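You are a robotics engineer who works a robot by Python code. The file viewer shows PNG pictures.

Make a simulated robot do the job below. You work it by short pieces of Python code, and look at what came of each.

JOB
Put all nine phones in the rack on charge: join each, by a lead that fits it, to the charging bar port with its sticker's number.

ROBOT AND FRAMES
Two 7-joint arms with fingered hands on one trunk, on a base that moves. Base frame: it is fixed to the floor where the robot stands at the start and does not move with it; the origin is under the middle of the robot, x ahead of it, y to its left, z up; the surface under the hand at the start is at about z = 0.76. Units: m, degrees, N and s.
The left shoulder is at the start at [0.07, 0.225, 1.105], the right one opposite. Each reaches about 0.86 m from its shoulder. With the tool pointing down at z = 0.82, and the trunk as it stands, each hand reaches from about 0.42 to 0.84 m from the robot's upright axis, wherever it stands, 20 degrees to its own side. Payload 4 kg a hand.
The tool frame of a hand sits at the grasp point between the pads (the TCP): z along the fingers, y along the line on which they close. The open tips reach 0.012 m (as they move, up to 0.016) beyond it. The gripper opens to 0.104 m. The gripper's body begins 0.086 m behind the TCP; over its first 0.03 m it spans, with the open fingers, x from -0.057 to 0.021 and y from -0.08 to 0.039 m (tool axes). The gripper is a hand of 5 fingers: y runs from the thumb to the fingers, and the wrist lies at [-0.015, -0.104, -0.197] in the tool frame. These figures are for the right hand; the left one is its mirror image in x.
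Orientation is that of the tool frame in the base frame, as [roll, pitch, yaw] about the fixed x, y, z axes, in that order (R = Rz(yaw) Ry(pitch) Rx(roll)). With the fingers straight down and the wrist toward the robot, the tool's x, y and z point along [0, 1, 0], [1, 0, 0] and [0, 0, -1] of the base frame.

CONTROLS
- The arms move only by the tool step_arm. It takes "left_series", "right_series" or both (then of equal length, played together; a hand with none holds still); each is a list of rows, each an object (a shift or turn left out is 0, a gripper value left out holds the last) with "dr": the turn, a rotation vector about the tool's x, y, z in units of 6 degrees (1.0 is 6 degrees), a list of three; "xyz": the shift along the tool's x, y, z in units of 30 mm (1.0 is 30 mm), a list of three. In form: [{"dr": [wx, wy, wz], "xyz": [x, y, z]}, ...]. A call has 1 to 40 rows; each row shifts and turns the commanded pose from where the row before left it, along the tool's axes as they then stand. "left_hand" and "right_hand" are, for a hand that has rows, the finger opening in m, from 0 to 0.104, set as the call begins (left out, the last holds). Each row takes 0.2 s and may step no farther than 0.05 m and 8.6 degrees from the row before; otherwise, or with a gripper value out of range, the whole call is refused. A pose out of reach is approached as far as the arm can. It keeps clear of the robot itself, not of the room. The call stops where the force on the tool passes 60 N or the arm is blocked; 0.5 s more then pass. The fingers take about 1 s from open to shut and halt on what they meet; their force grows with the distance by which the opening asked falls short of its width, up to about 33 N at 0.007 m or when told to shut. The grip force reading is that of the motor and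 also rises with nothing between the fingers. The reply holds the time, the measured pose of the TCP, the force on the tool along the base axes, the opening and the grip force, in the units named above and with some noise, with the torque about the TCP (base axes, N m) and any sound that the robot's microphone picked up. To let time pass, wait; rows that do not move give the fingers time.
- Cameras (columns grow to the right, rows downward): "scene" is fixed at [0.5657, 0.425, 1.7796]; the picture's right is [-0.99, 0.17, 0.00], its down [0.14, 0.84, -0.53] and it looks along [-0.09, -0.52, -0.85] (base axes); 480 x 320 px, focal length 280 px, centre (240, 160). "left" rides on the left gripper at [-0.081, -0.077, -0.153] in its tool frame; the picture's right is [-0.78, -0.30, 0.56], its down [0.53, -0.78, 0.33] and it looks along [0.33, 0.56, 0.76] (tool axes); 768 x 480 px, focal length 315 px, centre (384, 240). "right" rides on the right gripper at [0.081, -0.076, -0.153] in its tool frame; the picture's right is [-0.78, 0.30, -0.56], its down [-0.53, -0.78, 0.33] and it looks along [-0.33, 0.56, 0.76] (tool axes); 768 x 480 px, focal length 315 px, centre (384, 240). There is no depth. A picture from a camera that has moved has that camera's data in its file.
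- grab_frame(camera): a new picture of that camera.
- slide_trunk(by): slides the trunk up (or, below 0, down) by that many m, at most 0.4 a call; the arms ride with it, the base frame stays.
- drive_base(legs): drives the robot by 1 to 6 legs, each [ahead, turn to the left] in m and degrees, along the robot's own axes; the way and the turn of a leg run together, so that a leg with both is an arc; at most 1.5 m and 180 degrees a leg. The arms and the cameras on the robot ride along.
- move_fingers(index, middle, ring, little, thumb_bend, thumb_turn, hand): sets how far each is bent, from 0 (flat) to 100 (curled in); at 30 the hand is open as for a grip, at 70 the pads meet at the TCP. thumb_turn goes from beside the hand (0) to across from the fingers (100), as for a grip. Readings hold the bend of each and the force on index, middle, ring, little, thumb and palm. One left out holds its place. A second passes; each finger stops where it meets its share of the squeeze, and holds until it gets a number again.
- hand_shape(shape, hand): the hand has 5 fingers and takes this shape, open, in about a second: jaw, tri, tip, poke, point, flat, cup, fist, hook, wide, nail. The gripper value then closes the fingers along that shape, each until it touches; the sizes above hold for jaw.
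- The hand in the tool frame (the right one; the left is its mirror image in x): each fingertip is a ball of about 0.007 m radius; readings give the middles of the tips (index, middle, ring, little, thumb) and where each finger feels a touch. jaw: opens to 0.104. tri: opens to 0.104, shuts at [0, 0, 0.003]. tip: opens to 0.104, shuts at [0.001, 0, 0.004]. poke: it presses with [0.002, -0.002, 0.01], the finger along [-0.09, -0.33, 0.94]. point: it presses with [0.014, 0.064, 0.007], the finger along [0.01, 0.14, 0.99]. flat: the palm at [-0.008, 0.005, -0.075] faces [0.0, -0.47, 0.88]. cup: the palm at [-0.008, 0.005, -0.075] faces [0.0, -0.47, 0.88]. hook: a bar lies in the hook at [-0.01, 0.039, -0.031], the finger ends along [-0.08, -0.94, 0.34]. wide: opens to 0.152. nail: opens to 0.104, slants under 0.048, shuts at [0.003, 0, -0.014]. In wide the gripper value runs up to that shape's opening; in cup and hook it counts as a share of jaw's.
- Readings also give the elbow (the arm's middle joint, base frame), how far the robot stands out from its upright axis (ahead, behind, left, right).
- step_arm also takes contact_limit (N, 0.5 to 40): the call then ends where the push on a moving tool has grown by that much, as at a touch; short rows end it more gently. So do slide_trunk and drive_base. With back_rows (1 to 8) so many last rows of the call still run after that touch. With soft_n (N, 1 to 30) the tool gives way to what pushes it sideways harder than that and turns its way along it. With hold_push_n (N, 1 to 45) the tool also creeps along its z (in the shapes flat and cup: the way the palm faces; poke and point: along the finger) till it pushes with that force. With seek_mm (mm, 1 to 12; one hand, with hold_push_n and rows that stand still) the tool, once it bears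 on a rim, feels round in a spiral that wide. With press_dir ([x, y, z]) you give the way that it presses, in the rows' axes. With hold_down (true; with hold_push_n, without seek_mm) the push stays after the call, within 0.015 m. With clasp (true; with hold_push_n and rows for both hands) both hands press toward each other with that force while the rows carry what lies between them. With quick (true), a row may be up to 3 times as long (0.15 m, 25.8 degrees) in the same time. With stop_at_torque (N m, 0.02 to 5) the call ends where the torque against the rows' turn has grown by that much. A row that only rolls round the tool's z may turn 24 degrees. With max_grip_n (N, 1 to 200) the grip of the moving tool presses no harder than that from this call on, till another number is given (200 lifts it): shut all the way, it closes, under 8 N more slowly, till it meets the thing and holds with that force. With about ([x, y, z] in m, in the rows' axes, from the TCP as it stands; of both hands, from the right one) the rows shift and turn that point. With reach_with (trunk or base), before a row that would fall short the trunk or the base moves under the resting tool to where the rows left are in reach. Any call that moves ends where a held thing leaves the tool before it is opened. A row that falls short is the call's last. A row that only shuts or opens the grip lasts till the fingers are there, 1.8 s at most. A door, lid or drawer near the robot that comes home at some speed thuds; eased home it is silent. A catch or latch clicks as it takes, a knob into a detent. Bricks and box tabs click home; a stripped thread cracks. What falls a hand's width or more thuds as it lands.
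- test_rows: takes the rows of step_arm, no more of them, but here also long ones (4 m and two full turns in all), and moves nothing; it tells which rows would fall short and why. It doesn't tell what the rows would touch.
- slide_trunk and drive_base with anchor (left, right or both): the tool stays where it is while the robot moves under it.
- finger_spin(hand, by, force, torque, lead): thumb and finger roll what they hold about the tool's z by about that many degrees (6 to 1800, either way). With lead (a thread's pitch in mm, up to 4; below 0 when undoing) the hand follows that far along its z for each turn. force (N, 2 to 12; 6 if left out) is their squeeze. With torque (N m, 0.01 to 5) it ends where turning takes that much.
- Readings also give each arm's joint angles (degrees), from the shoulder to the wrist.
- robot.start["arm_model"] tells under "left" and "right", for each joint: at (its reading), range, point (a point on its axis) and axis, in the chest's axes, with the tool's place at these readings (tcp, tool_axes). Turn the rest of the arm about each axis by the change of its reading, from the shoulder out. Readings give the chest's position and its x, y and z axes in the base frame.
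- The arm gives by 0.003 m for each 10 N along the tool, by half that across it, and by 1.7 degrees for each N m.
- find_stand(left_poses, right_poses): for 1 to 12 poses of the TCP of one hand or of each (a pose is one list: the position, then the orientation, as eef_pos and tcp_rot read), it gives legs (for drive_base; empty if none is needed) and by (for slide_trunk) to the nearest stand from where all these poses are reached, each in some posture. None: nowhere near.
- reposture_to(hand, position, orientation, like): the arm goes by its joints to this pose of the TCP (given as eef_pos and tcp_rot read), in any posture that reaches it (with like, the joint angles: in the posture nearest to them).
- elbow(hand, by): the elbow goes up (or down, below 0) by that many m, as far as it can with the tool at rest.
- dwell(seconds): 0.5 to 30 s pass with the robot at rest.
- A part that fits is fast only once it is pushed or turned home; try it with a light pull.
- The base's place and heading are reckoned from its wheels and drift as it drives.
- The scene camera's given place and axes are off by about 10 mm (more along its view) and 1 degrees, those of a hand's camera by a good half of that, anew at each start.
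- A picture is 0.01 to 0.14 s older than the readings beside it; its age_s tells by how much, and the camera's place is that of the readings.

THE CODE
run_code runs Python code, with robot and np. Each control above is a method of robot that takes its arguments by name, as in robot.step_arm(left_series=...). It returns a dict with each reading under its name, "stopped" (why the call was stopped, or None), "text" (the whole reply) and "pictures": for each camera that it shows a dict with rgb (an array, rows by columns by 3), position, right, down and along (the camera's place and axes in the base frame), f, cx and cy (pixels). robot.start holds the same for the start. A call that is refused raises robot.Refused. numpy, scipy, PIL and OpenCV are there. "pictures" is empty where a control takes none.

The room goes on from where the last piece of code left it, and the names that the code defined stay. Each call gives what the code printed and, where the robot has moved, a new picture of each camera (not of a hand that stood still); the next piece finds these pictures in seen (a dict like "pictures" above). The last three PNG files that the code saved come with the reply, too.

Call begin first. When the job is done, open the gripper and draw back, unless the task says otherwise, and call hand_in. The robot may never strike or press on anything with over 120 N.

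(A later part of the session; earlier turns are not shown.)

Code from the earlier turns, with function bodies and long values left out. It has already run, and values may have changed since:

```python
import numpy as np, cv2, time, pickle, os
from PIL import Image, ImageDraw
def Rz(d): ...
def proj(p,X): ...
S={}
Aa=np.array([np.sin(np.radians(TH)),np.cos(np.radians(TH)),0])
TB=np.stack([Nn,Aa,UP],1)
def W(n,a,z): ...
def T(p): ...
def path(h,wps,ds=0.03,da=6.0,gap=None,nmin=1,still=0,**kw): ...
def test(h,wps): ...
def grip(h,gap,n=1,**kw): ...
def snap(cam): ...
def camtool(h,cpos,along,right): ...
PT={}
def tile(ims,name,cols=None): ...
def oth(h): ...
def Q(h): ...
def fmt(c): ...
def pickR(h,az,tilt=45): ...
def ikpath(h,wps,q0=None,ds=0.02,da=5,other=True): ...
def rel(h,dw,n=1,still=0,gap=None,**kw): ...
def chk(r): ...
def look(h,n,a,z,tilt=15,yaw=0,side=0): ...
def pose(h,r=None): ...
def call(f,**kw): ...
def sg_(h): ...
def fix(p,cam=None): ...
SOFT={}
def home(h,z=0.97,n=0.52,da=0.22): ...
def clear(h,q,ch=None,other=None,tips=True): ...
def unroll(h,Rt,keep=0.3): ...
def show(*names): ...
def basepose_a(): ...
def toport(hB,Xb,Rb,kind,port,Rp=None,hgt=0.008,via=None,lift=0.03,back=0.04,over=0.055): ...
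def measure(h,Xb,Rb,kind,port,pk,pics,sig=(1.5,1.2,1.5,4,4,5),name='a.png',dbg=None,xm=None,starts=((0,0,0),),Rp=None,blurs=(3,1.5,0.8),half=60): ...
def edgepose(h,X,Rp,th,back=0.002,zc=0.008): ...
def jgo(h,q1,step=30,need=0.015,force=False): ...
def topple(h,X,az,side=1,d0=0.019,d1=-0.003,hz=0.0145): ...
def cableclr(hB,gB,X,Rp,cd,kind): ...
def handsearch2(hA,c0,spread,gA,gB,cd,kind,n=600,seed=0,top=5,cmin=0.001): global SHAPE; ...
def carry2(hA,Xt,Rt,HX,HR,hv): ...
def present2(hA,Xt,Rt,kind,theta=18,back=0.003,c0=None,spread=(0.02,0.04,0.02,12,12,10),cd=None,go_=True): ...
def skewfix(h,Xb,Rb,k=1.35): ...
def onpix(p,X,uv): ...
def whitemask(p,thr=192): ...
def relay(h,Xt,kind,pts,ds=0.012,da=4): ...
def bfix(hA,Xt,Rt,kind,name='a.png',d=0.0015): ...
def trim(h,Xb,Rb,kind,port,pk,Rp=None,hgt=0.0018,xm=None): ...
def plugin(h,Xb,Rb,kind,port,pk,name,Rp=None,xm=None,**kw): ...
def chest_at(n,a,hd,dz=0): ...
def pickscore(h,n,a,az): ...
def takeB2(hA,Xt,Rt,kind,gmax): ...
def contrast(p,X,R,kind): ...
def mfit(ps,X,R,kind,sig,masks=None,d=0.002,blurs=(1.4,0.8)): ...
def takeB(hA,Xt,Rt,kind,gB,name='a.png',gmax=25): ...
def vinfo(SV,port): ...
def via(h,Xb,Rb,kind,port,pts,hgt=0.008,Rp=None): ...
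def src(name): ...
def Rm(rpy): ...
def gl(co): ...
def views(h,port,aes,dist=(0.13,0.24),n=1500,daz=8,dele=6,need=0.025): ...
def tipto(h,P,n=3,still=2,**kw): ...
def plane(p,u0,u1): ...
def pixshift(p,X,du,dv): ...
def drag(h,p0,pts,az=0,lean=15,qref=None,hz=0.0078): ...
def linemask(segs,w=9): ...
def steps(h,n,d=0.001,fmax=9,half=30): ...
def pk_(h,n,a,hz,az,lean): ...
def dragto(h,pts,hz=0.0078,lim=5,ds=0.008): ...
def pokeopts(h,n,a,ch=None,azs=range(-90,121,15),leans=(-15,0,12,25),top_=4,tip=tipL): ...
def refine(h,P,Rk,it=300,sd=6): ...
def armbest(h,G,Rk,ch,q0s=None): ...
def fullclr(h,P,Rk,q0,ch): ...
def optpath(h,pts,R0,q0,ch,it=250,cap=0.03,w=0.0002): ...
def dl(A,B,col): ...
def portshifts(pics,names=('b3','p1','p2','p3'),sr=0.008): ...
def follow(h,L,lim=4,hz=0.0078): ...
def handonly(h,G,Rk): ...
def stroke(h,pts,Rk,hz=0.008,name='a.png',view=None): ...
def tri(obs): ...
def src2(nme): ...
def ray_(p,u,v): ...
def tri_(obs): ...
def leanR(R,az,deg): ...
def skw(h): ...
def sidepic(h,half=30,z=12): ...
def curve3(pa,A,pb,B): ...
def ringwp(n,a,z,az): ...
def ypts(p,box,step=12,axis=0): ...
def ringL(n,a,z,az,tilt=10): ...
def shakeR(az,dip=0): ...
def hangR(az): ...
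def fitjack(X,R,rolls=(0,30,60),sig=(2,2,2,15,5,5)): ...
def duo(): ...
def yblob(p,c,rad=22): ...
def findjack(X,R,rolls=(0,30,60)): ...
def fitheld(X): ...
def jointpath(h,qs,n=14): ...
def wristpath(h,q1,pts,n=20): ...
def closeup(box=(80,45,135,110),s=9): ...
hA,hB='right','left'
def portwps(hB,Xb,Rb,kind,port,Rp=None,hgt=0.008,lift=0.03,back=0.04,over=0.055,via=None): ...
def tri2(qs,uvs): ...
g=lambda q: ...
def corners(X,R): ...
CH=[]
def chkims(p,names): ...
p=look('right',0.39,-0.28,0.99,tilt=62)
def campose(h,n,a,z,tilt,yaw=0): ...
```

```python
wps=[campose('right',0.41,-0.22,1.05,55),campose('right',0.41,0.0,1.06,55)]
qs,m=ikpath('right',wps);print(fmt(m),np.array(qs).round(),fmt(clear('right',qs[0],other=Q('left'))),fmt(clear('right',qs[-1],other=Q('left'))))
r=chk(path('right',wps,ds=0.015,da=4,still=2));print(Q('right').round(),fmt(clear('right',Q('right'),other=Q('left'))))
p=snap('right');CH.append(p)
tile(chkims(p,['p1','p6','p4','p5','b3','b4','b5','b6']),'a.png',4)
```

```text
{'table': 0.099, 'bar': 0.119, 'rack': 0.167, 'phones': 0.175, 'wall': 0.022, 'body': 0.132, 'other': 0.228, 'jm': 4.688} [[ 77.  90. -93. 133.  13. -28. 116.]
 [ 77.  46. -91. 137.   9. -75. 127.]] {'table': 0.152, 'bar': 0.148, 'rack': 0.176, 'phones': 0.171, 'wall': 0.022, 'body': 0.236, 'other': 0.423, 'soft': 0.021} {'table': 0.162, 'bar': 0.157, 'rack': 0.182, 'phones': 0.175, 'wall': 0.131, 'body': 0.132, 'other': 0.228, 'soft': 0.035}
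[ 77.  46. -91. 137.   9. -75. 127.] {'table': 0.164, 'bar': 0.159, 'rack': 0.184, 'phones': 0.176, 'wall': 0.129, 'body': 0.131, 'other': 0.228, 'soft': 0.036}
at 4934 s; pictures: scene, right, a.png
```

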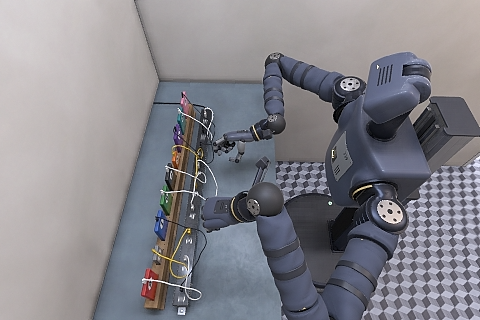

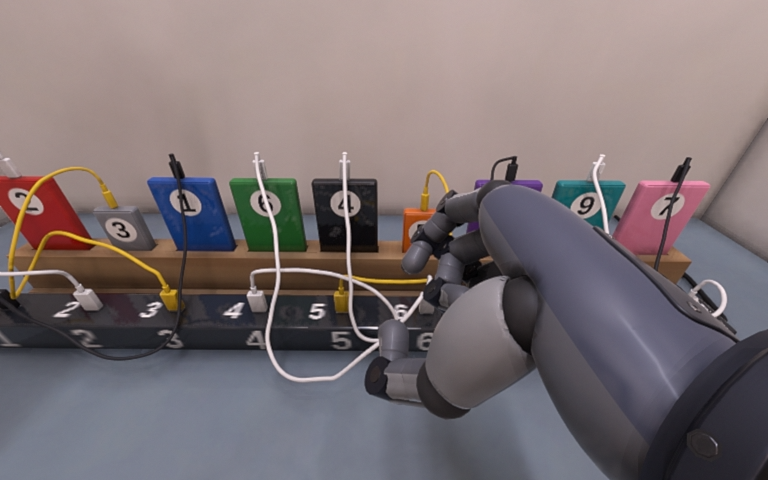

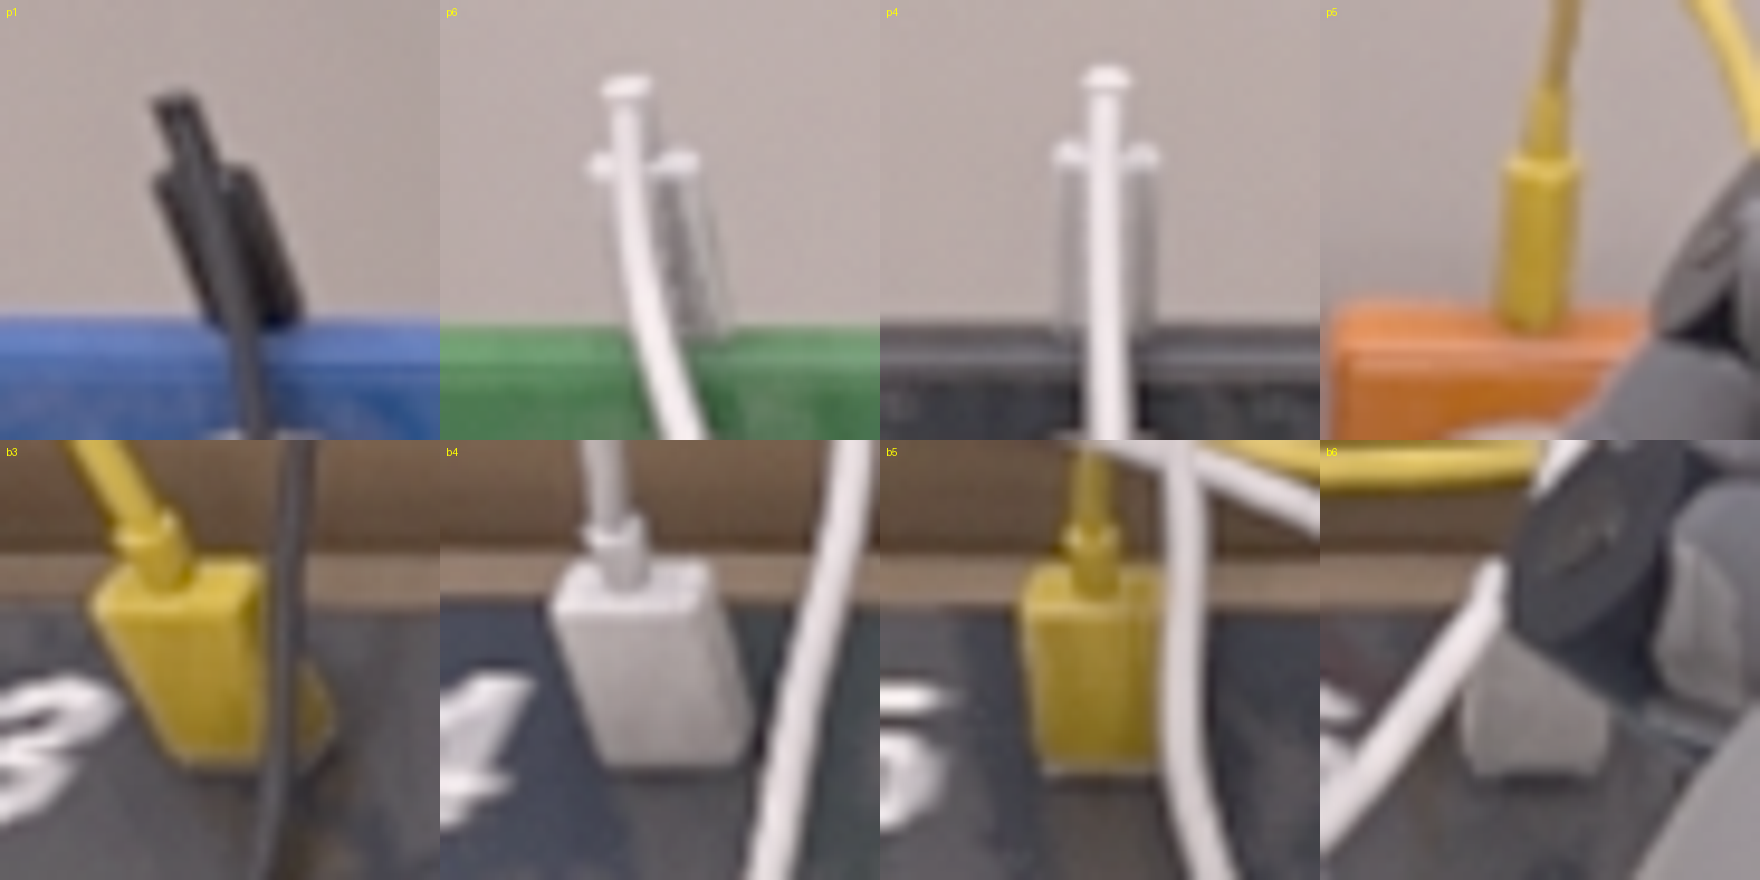

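```python
opts=[]
for c in ((0.48,0.36,1.12,40,0),(0.48,0.36,1.12,40,-20),(0.48,0.36,1.12,40,20),(0.46,0.33,1.10,45,20),(0.5,0.36,1.12,35,30)):
    w_=campose('left',*c);qs,m=ikpath('left',[w_]);print(c,T(w_[0]).round(3),fmt(m),qs[-1].round(),fmt(clear('left',qs[-1],other=Q('right'))))
p_,R_=pose('left');print(T(p_))
for d in ((0,0.10,0),(-0.04,0.10,0),(-0.06,0.08,-0.03)):
    qs,m=ikpath('left',[(p_+W(*d)-W(0,0,0),R_)]);print(d,fmt(m),qs[-1].round())
```

```text
(0.48, 0.36, 1.12, 40, 0) [0.572 0.36  0.956] {'table': 0.198, 'bar': 0.171, 'rack': 0.186, 'phones': 0.147, 'wall': 0.025, 'body': 0.234, 'other': 0.234, 'jm': 21.754} [ 63.  85. -59. 118.  74. -42.  67.] {'table': 0.186, 'bar': 0.152, 'rack': 0.159, 'phones': 0.137, 'wall': 0.025, 'body': 0.309, 'other': 0.324, 'soft': -0.007}
(0.48, 0.36, 1.12, 40, -20) [0.573 0.37  0.957] {'table': 0.21, 'bar': 0.178, 'rack': 0.186, 'phones': 0.144, 'wall': 0.028, 'body': 0.234, 'other': 0.234, 'jm': 21.933} [ 65.  83. -58. 113.  85. -48.  43.] {'table': 0.185, 'bar': 0.153, 'rack': 0.159, 'phones': 0.135, 'wall': 0.028, 'body': 0.323, 'other': 0.323, 'soft': -0.006}
(0.48, 0.36, 1.12, 40, 20) [0.573 0.351 0.957] {'table': 0.188, 'bar': 0.167, 'rack': 0.185, 'phones': 0.15, 'wall': 0.025, 'body': 0.233, 'other': 0.233, 'jm': 20.352} [ 61.  87. -61. 123.  60. -41.  95.] {'table': 0.188, 'bar': 0.151, 'rack': 0.159, 'phones': 0.139, 'wall': 0.025, 'body': 0.288, 'other': 0.325, 'soft': -0.007}
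(0.46, 0.33, 1.1, 45, 20) [0.567 0.322 0.945] {'table': 0.175, 'bar': 0.158, 'rack': 0.182, 'phones': 0.154, 'wall': 0.025, 'body': 0.231, 'other': 0.231, 'jm': 15.251} [ 57.  85. -61. 129.  43. -38. 108.] {'table': 0.175, 'bar': 0.144, 'rack': 0.156, 'phones': 0.146, 'wall': 0.025, 'body': 0.261, 'other': 0.289, 'soft': -0.017}
(0.5, 0.36, 1.12, 35, 30) [0.58  0.345 0.95 ] {'table': 0.178, 'bar': 0.158, 'rack': 0.172, 'phones': 0.141, 'wall': 0.027, 'body': 0.234, 'other': 0.232, 'jm': 20.426} [ 61.  83. -60. 123.  58. -48. 107.] {'table': 0.178, 'bar': 0.142, 'rack': 0.149, 'phones': 0.132, 'wall': 0.027, 'body': 0.283, 'other': 0.322, 'soft': -0.016}
[0.5203 0.2843 1.0807]
(0, 0.1, 0) {'table': 0.29, 'bar': 0.322, 'rack': 0.318, 'phones': 0.262, 'wall': 0.045, 'body': 0.229, 'other': 0.241, 'jm': 18.195} [ 90.  72. -53. 111.  86. -93.  27.]
(-0.04, 0.1, 0) {'table': 0.291, 'bar': 0.324, 'rack': 0.322, 'phones': 0.268, 'wall': 0.034, 'body': 0.22, 'other': 0.24, 'jm': 17.94} [ 90.  77. -51. 118.  90. -93.  30.]
(-0.06, 0.08, -0.03) {'table': 0.289, 'bar': 0.312, 'rack': 0.319, 'phones': 0.267, 'wall': 0.03, 'body': 0.198, 'other': 0.235, 'jm': 18.14} [ 87.  81. -51. 126.  90. -89.  35.]
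at 4934 s; pictures: none, as the robot has not moved
```

```python
def campose2(h,n,a,z,tilt,yaw):
    Rz_=Rz(yaw);along=Rz_@TB@np.array([np.sin(np.radians(tilt)),0,-np.cos(np.radians(tilt))]);return camtool(h,W(n,a,z),along,Rz_@(-Aa))
for c in ((0.44,0.10,1.05,52,25),(0.45,0.13,1.05,50,15),(0.46,0.15,1.05,48,10)):
    w_=campose2('right',*c);qs,m=ikpath('right',[w_]);cl=clear('right',qs[-1],other=Q('left'));print(c,T(w_[0]).round(3),fmt(m),qs[-1].round(),fmt(cl));opts.append((min(m['other'],m['body'],m['wall']),cl['soft'],m['jm'],w_))
```

```text
(0.44, 0.1, 1.05, 52, 25) [0.554 0.152 0.91 ] {'table': 0.15, 'bar': 0.123, 'rack': 0.149, 'phones': 0.149, 'wall': 0.139, 'body': 0.138, 'other': 0.163, 'jm': 8.943} [ 81.  27. -93. 116.  20. -50. 115.] {'table': 0.148, 'bar': 0.123, 'rack': 0.149, 'phones': 0.149, 'wall': 0.22, 'body': 0.197, 'other': 0.163, 'soft': 0.025}
(0.45, 0.13, 1.05, 50, 15) [0.566 0.16  0.905] {'table': 0.146, 'bar': 0.119, 'rack': 0.145, 'phones': 0.138, 'wall': 0.142, 'body': 0.137, 'other': 0.133, 'jm': 8.976} [ 79.  22. -91. 114.  19. -63. 120.] {'table': 0.145, 'bar': 0.119, 'rack': 0.144, 'phones': 0.138, 'wall': 0.251, 'body': 0.193, 'other': 0.133, 'soft': 0.021}
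(0.46, 0.15, 1.05, 48, 10) [0.574 0.169 0.901] {'table': 0.142, 'bar': 0.115, 'rack': 0.142, 'phones': 0.131, 'wall': 0.144, 'body': 0.138, 'other': 0.112, 'jm': 9.206} [ 79.  18. -90. 111.  20. -69. 122.] {'table': 0.142, 'bar': 0.115, 'rack': 0.136, 'phones': 0.131, 'wall': 0.273, 'body': 0.195, 'other': 0.112, 'soft': 0.017}
at 4934 s; pictures: none, as the robot has not moved
```

```python
w_=campose2('right',0.44,0.11,1.08,50,22);qs,m=ikpath('right',[w_]);print(fmt(m))
r=chk(path('right',[w_],ds=0.015,da=4,still=2));print(r['right_mean force'])
p=snap('right');CH.append(p)
tile(chkims(p,['p2','p3','p1','b1','b2','b3']),'a.png',3)
Image.fromarray((255*(p['rgb']/255.)**0.75).astype(np.uint8)).crop((60,90,480,420)).resize((1260,990),Image.BICUBIC).save('b.png')
```

```text
{'table': 0.168, 'bar': 0.149, 'rack': 0.169, 'phones': 0.158, 'wall': 0.14, 'body': 0.138, 'other': 0.137, 'jm': 8.79}
[0.04, 0.41, -0.07]
at 4937 s; pictures: scene, right, a.png, b.png
```

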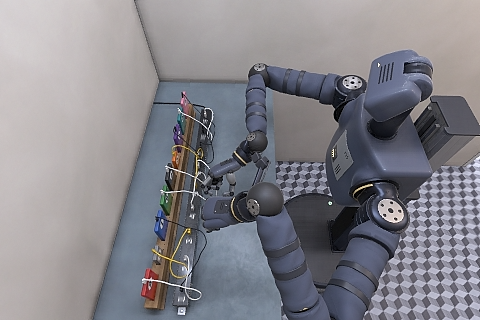

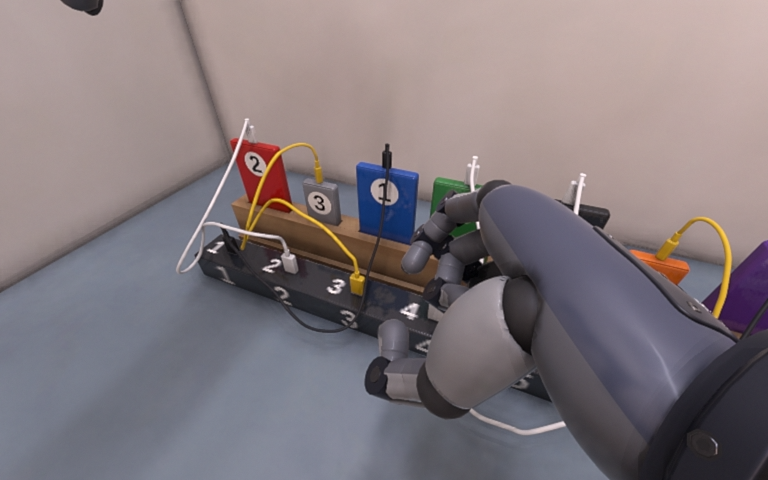

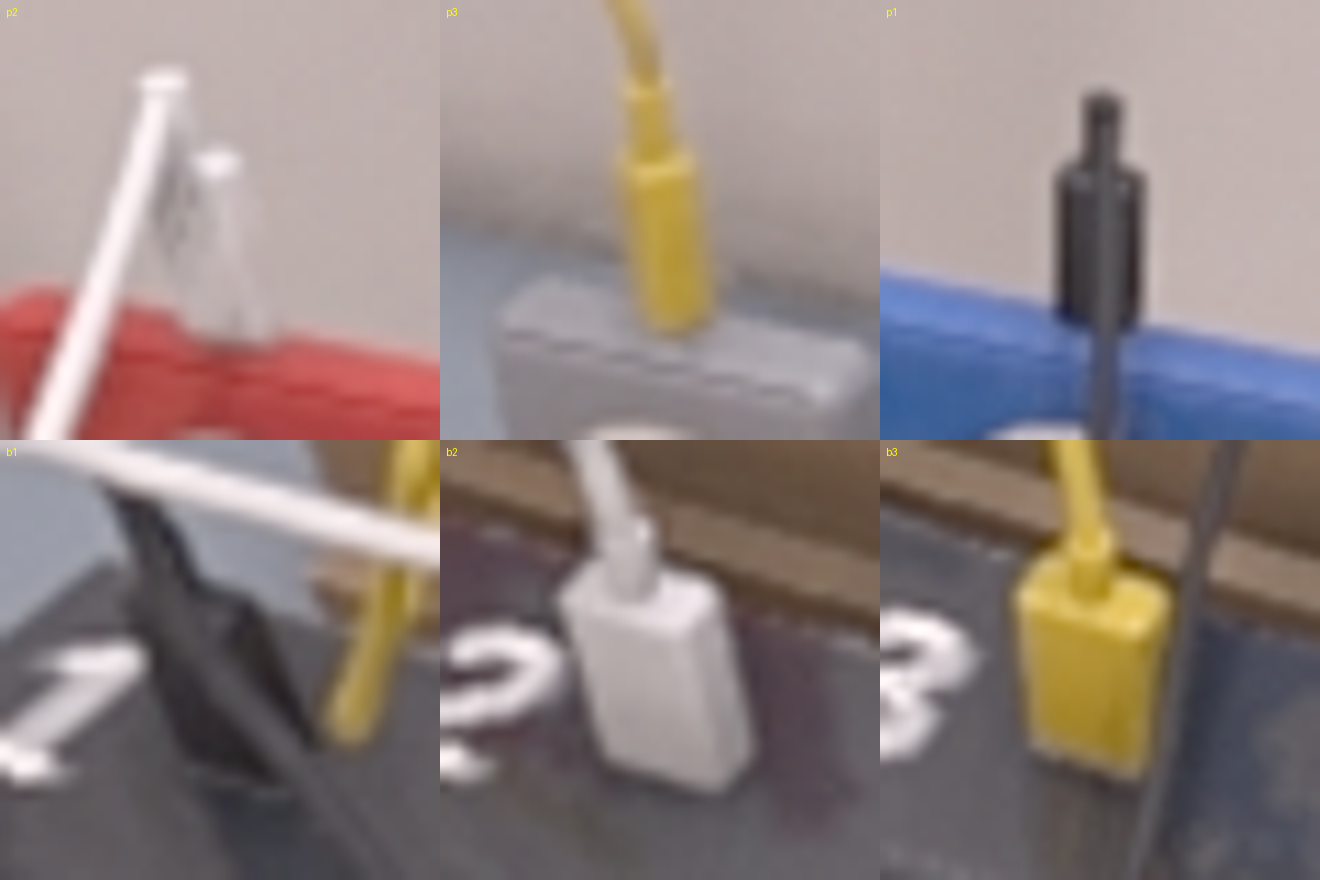

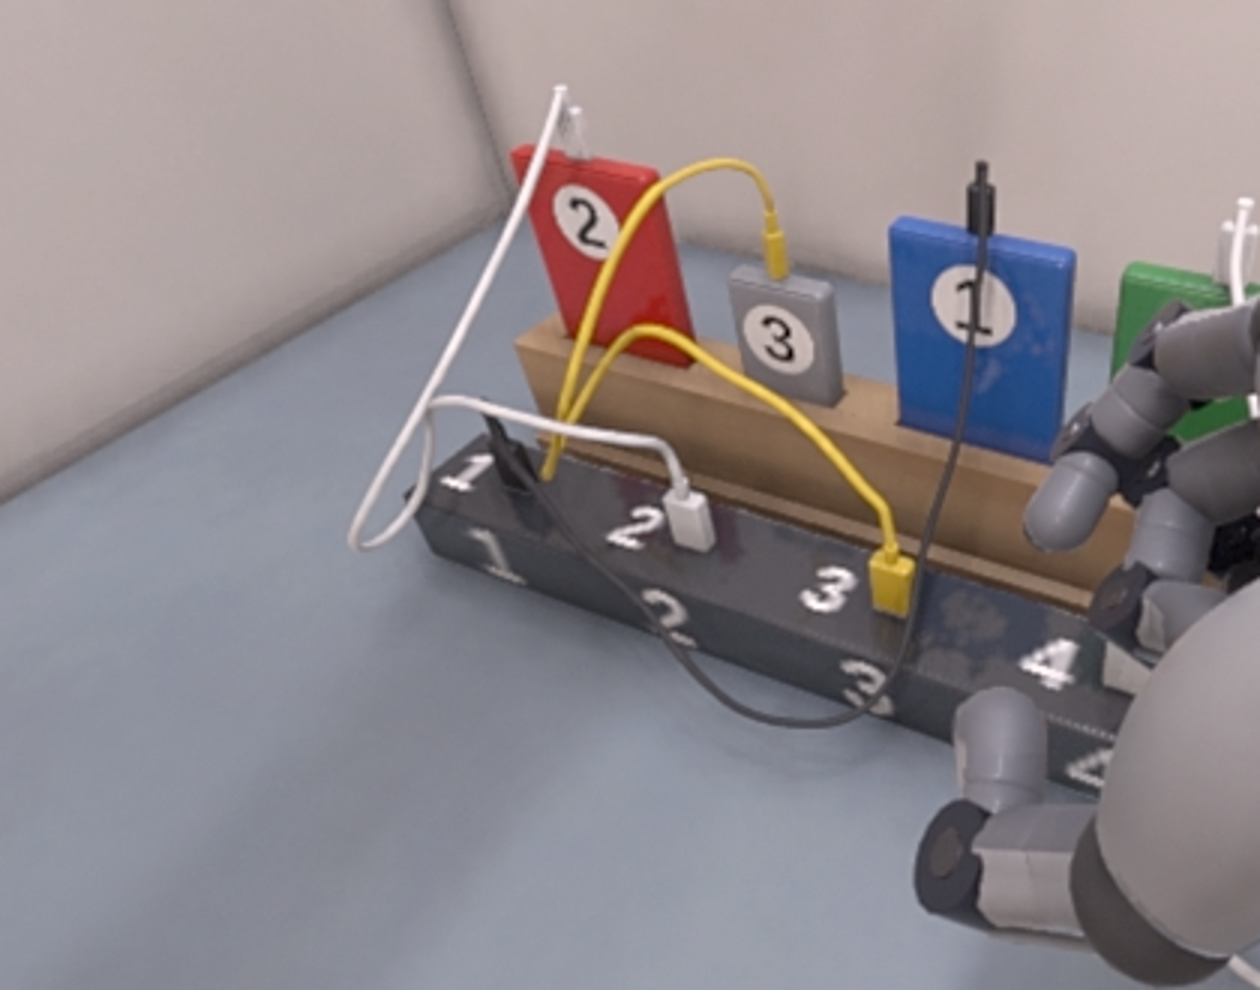

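```python
chk(rel('right',W(-0.02,-0.08,0.07)-W(0,0,0),8,1))
w_=(W(0.50,-0.135,1.08),pickR('right',-80,0));qs,m=ikpath('right',[w_]);print(fmt(m),qs[-1].round(),test('right',[w_])[:30])
if min(m['wall'],m['other'],m['body'])>0.04 and m['jm']>2: chk(path('right',[w_],ds=0.02,da=5,still=1))
else: home('right',1.08,da=0.18)
for h in ('left','right'):
    chk(call(robot.hand_shape,shape='jaw',hand=h));grip(h,0.09,4,max_grip_n=200)
r=robot.dwell(seconds=3)
for h in ('left','right'): print(h,T(pose(h)[0]).round(3),r[h+'_finger_gap'],r[h+'_finger forces'],fmt(clear(h,Q(h),other=Q(oth(h)))))
print([l for l in r['text'].splitlines() if 'heard' in l or 'sound' in l])
p=snap('scene');Image.fromarray(p['rgb']).crop((100,70,300,320)).resize((880,1100),Image.BICUBIC).save('a.png')
snap('left');snap('right')
```

```text
{'table': 0.257, 'bar': 0.232, 'rack': 0.243, 'phones': 0.21, 'wall': 0.089, 'body': 0.174, 'other': 0.159, 'jm': 14.682} [121.  57. -88. 123.  88. -84.  58.] every row is in reach
right fi
left [0.52  0.285 1.08 ] 0.0918 [0.1, 0.0, 0.0, 0.0, 0.1, 0.0] {'table': 0.303, 'bar': 0.284, 'rack': 0.289, 'phones': 0.246, 'wall': 0.073, 'body': 0.225, 'other': 0.228, 'soft': 0.117}
right [ 0.499 -0.134  1.081] 0.0891 [0.1, 0.1, 0.0, 0.0, 0.1, 0.0] {'table': 0.31, 'bar': 0.291, 'rack': 0.301, 'phones': 0.261, 'wall': 0.089, 'body': 0.183, 'other': 0.228, 'soft': 0.162}
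[]
at 4950 s; pictures: scene, right, left, a.png
```

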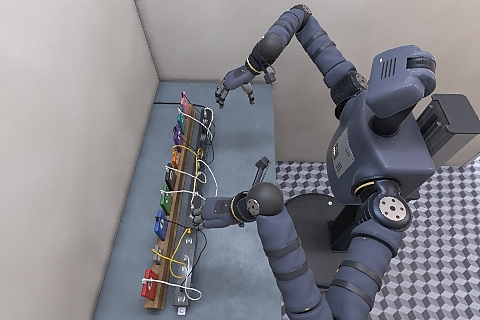

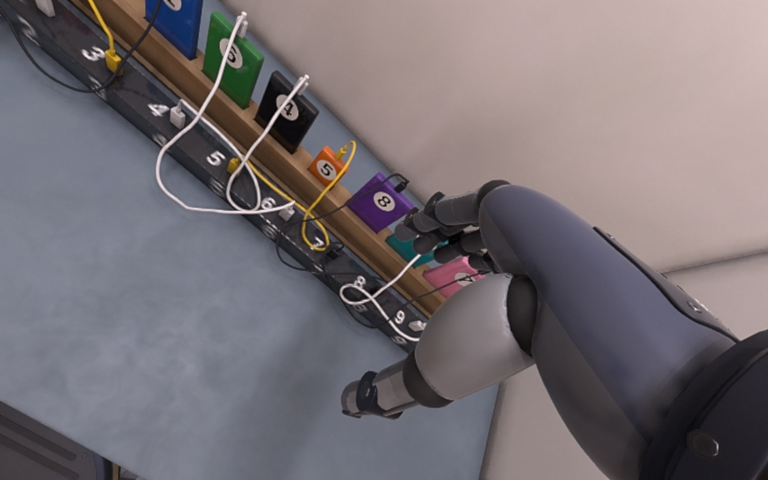

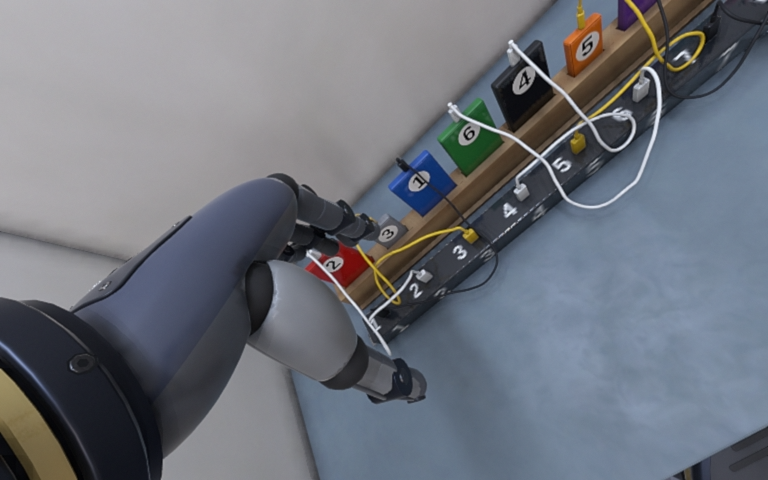

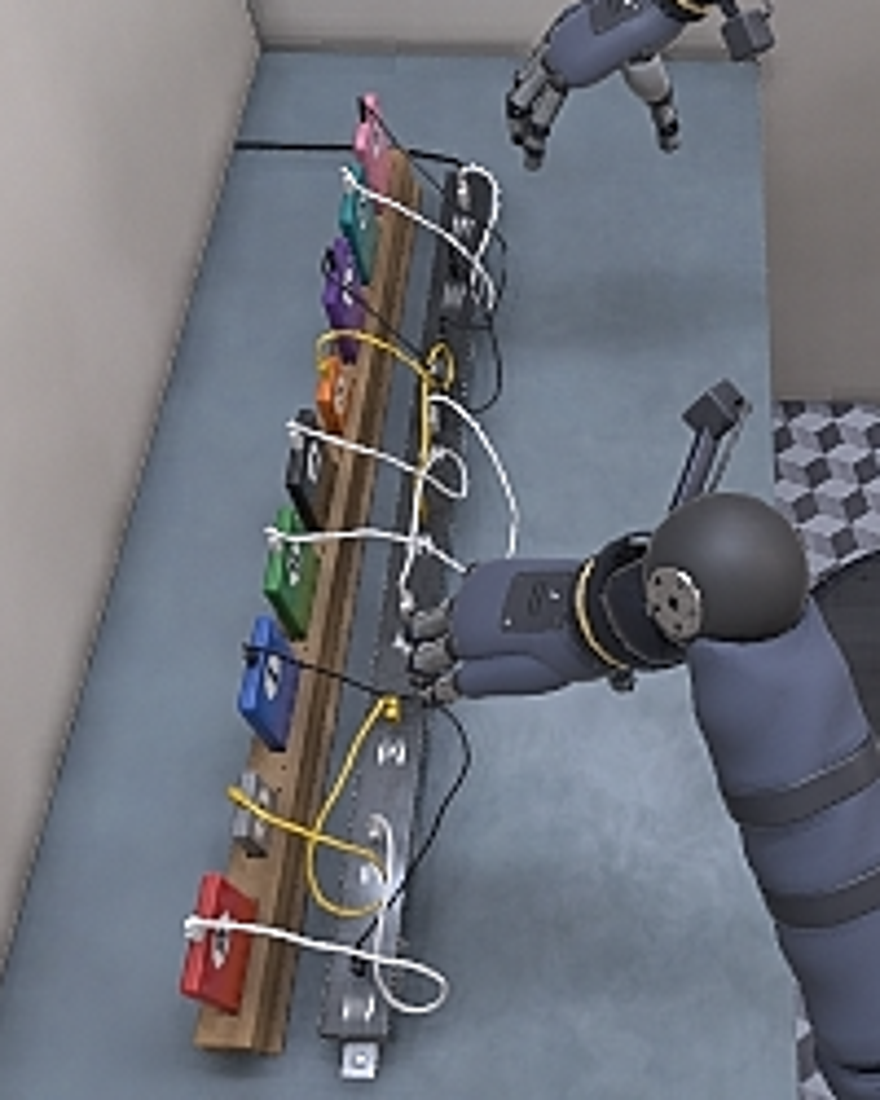

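Request:
hand_in()

```text
Handed in.
```

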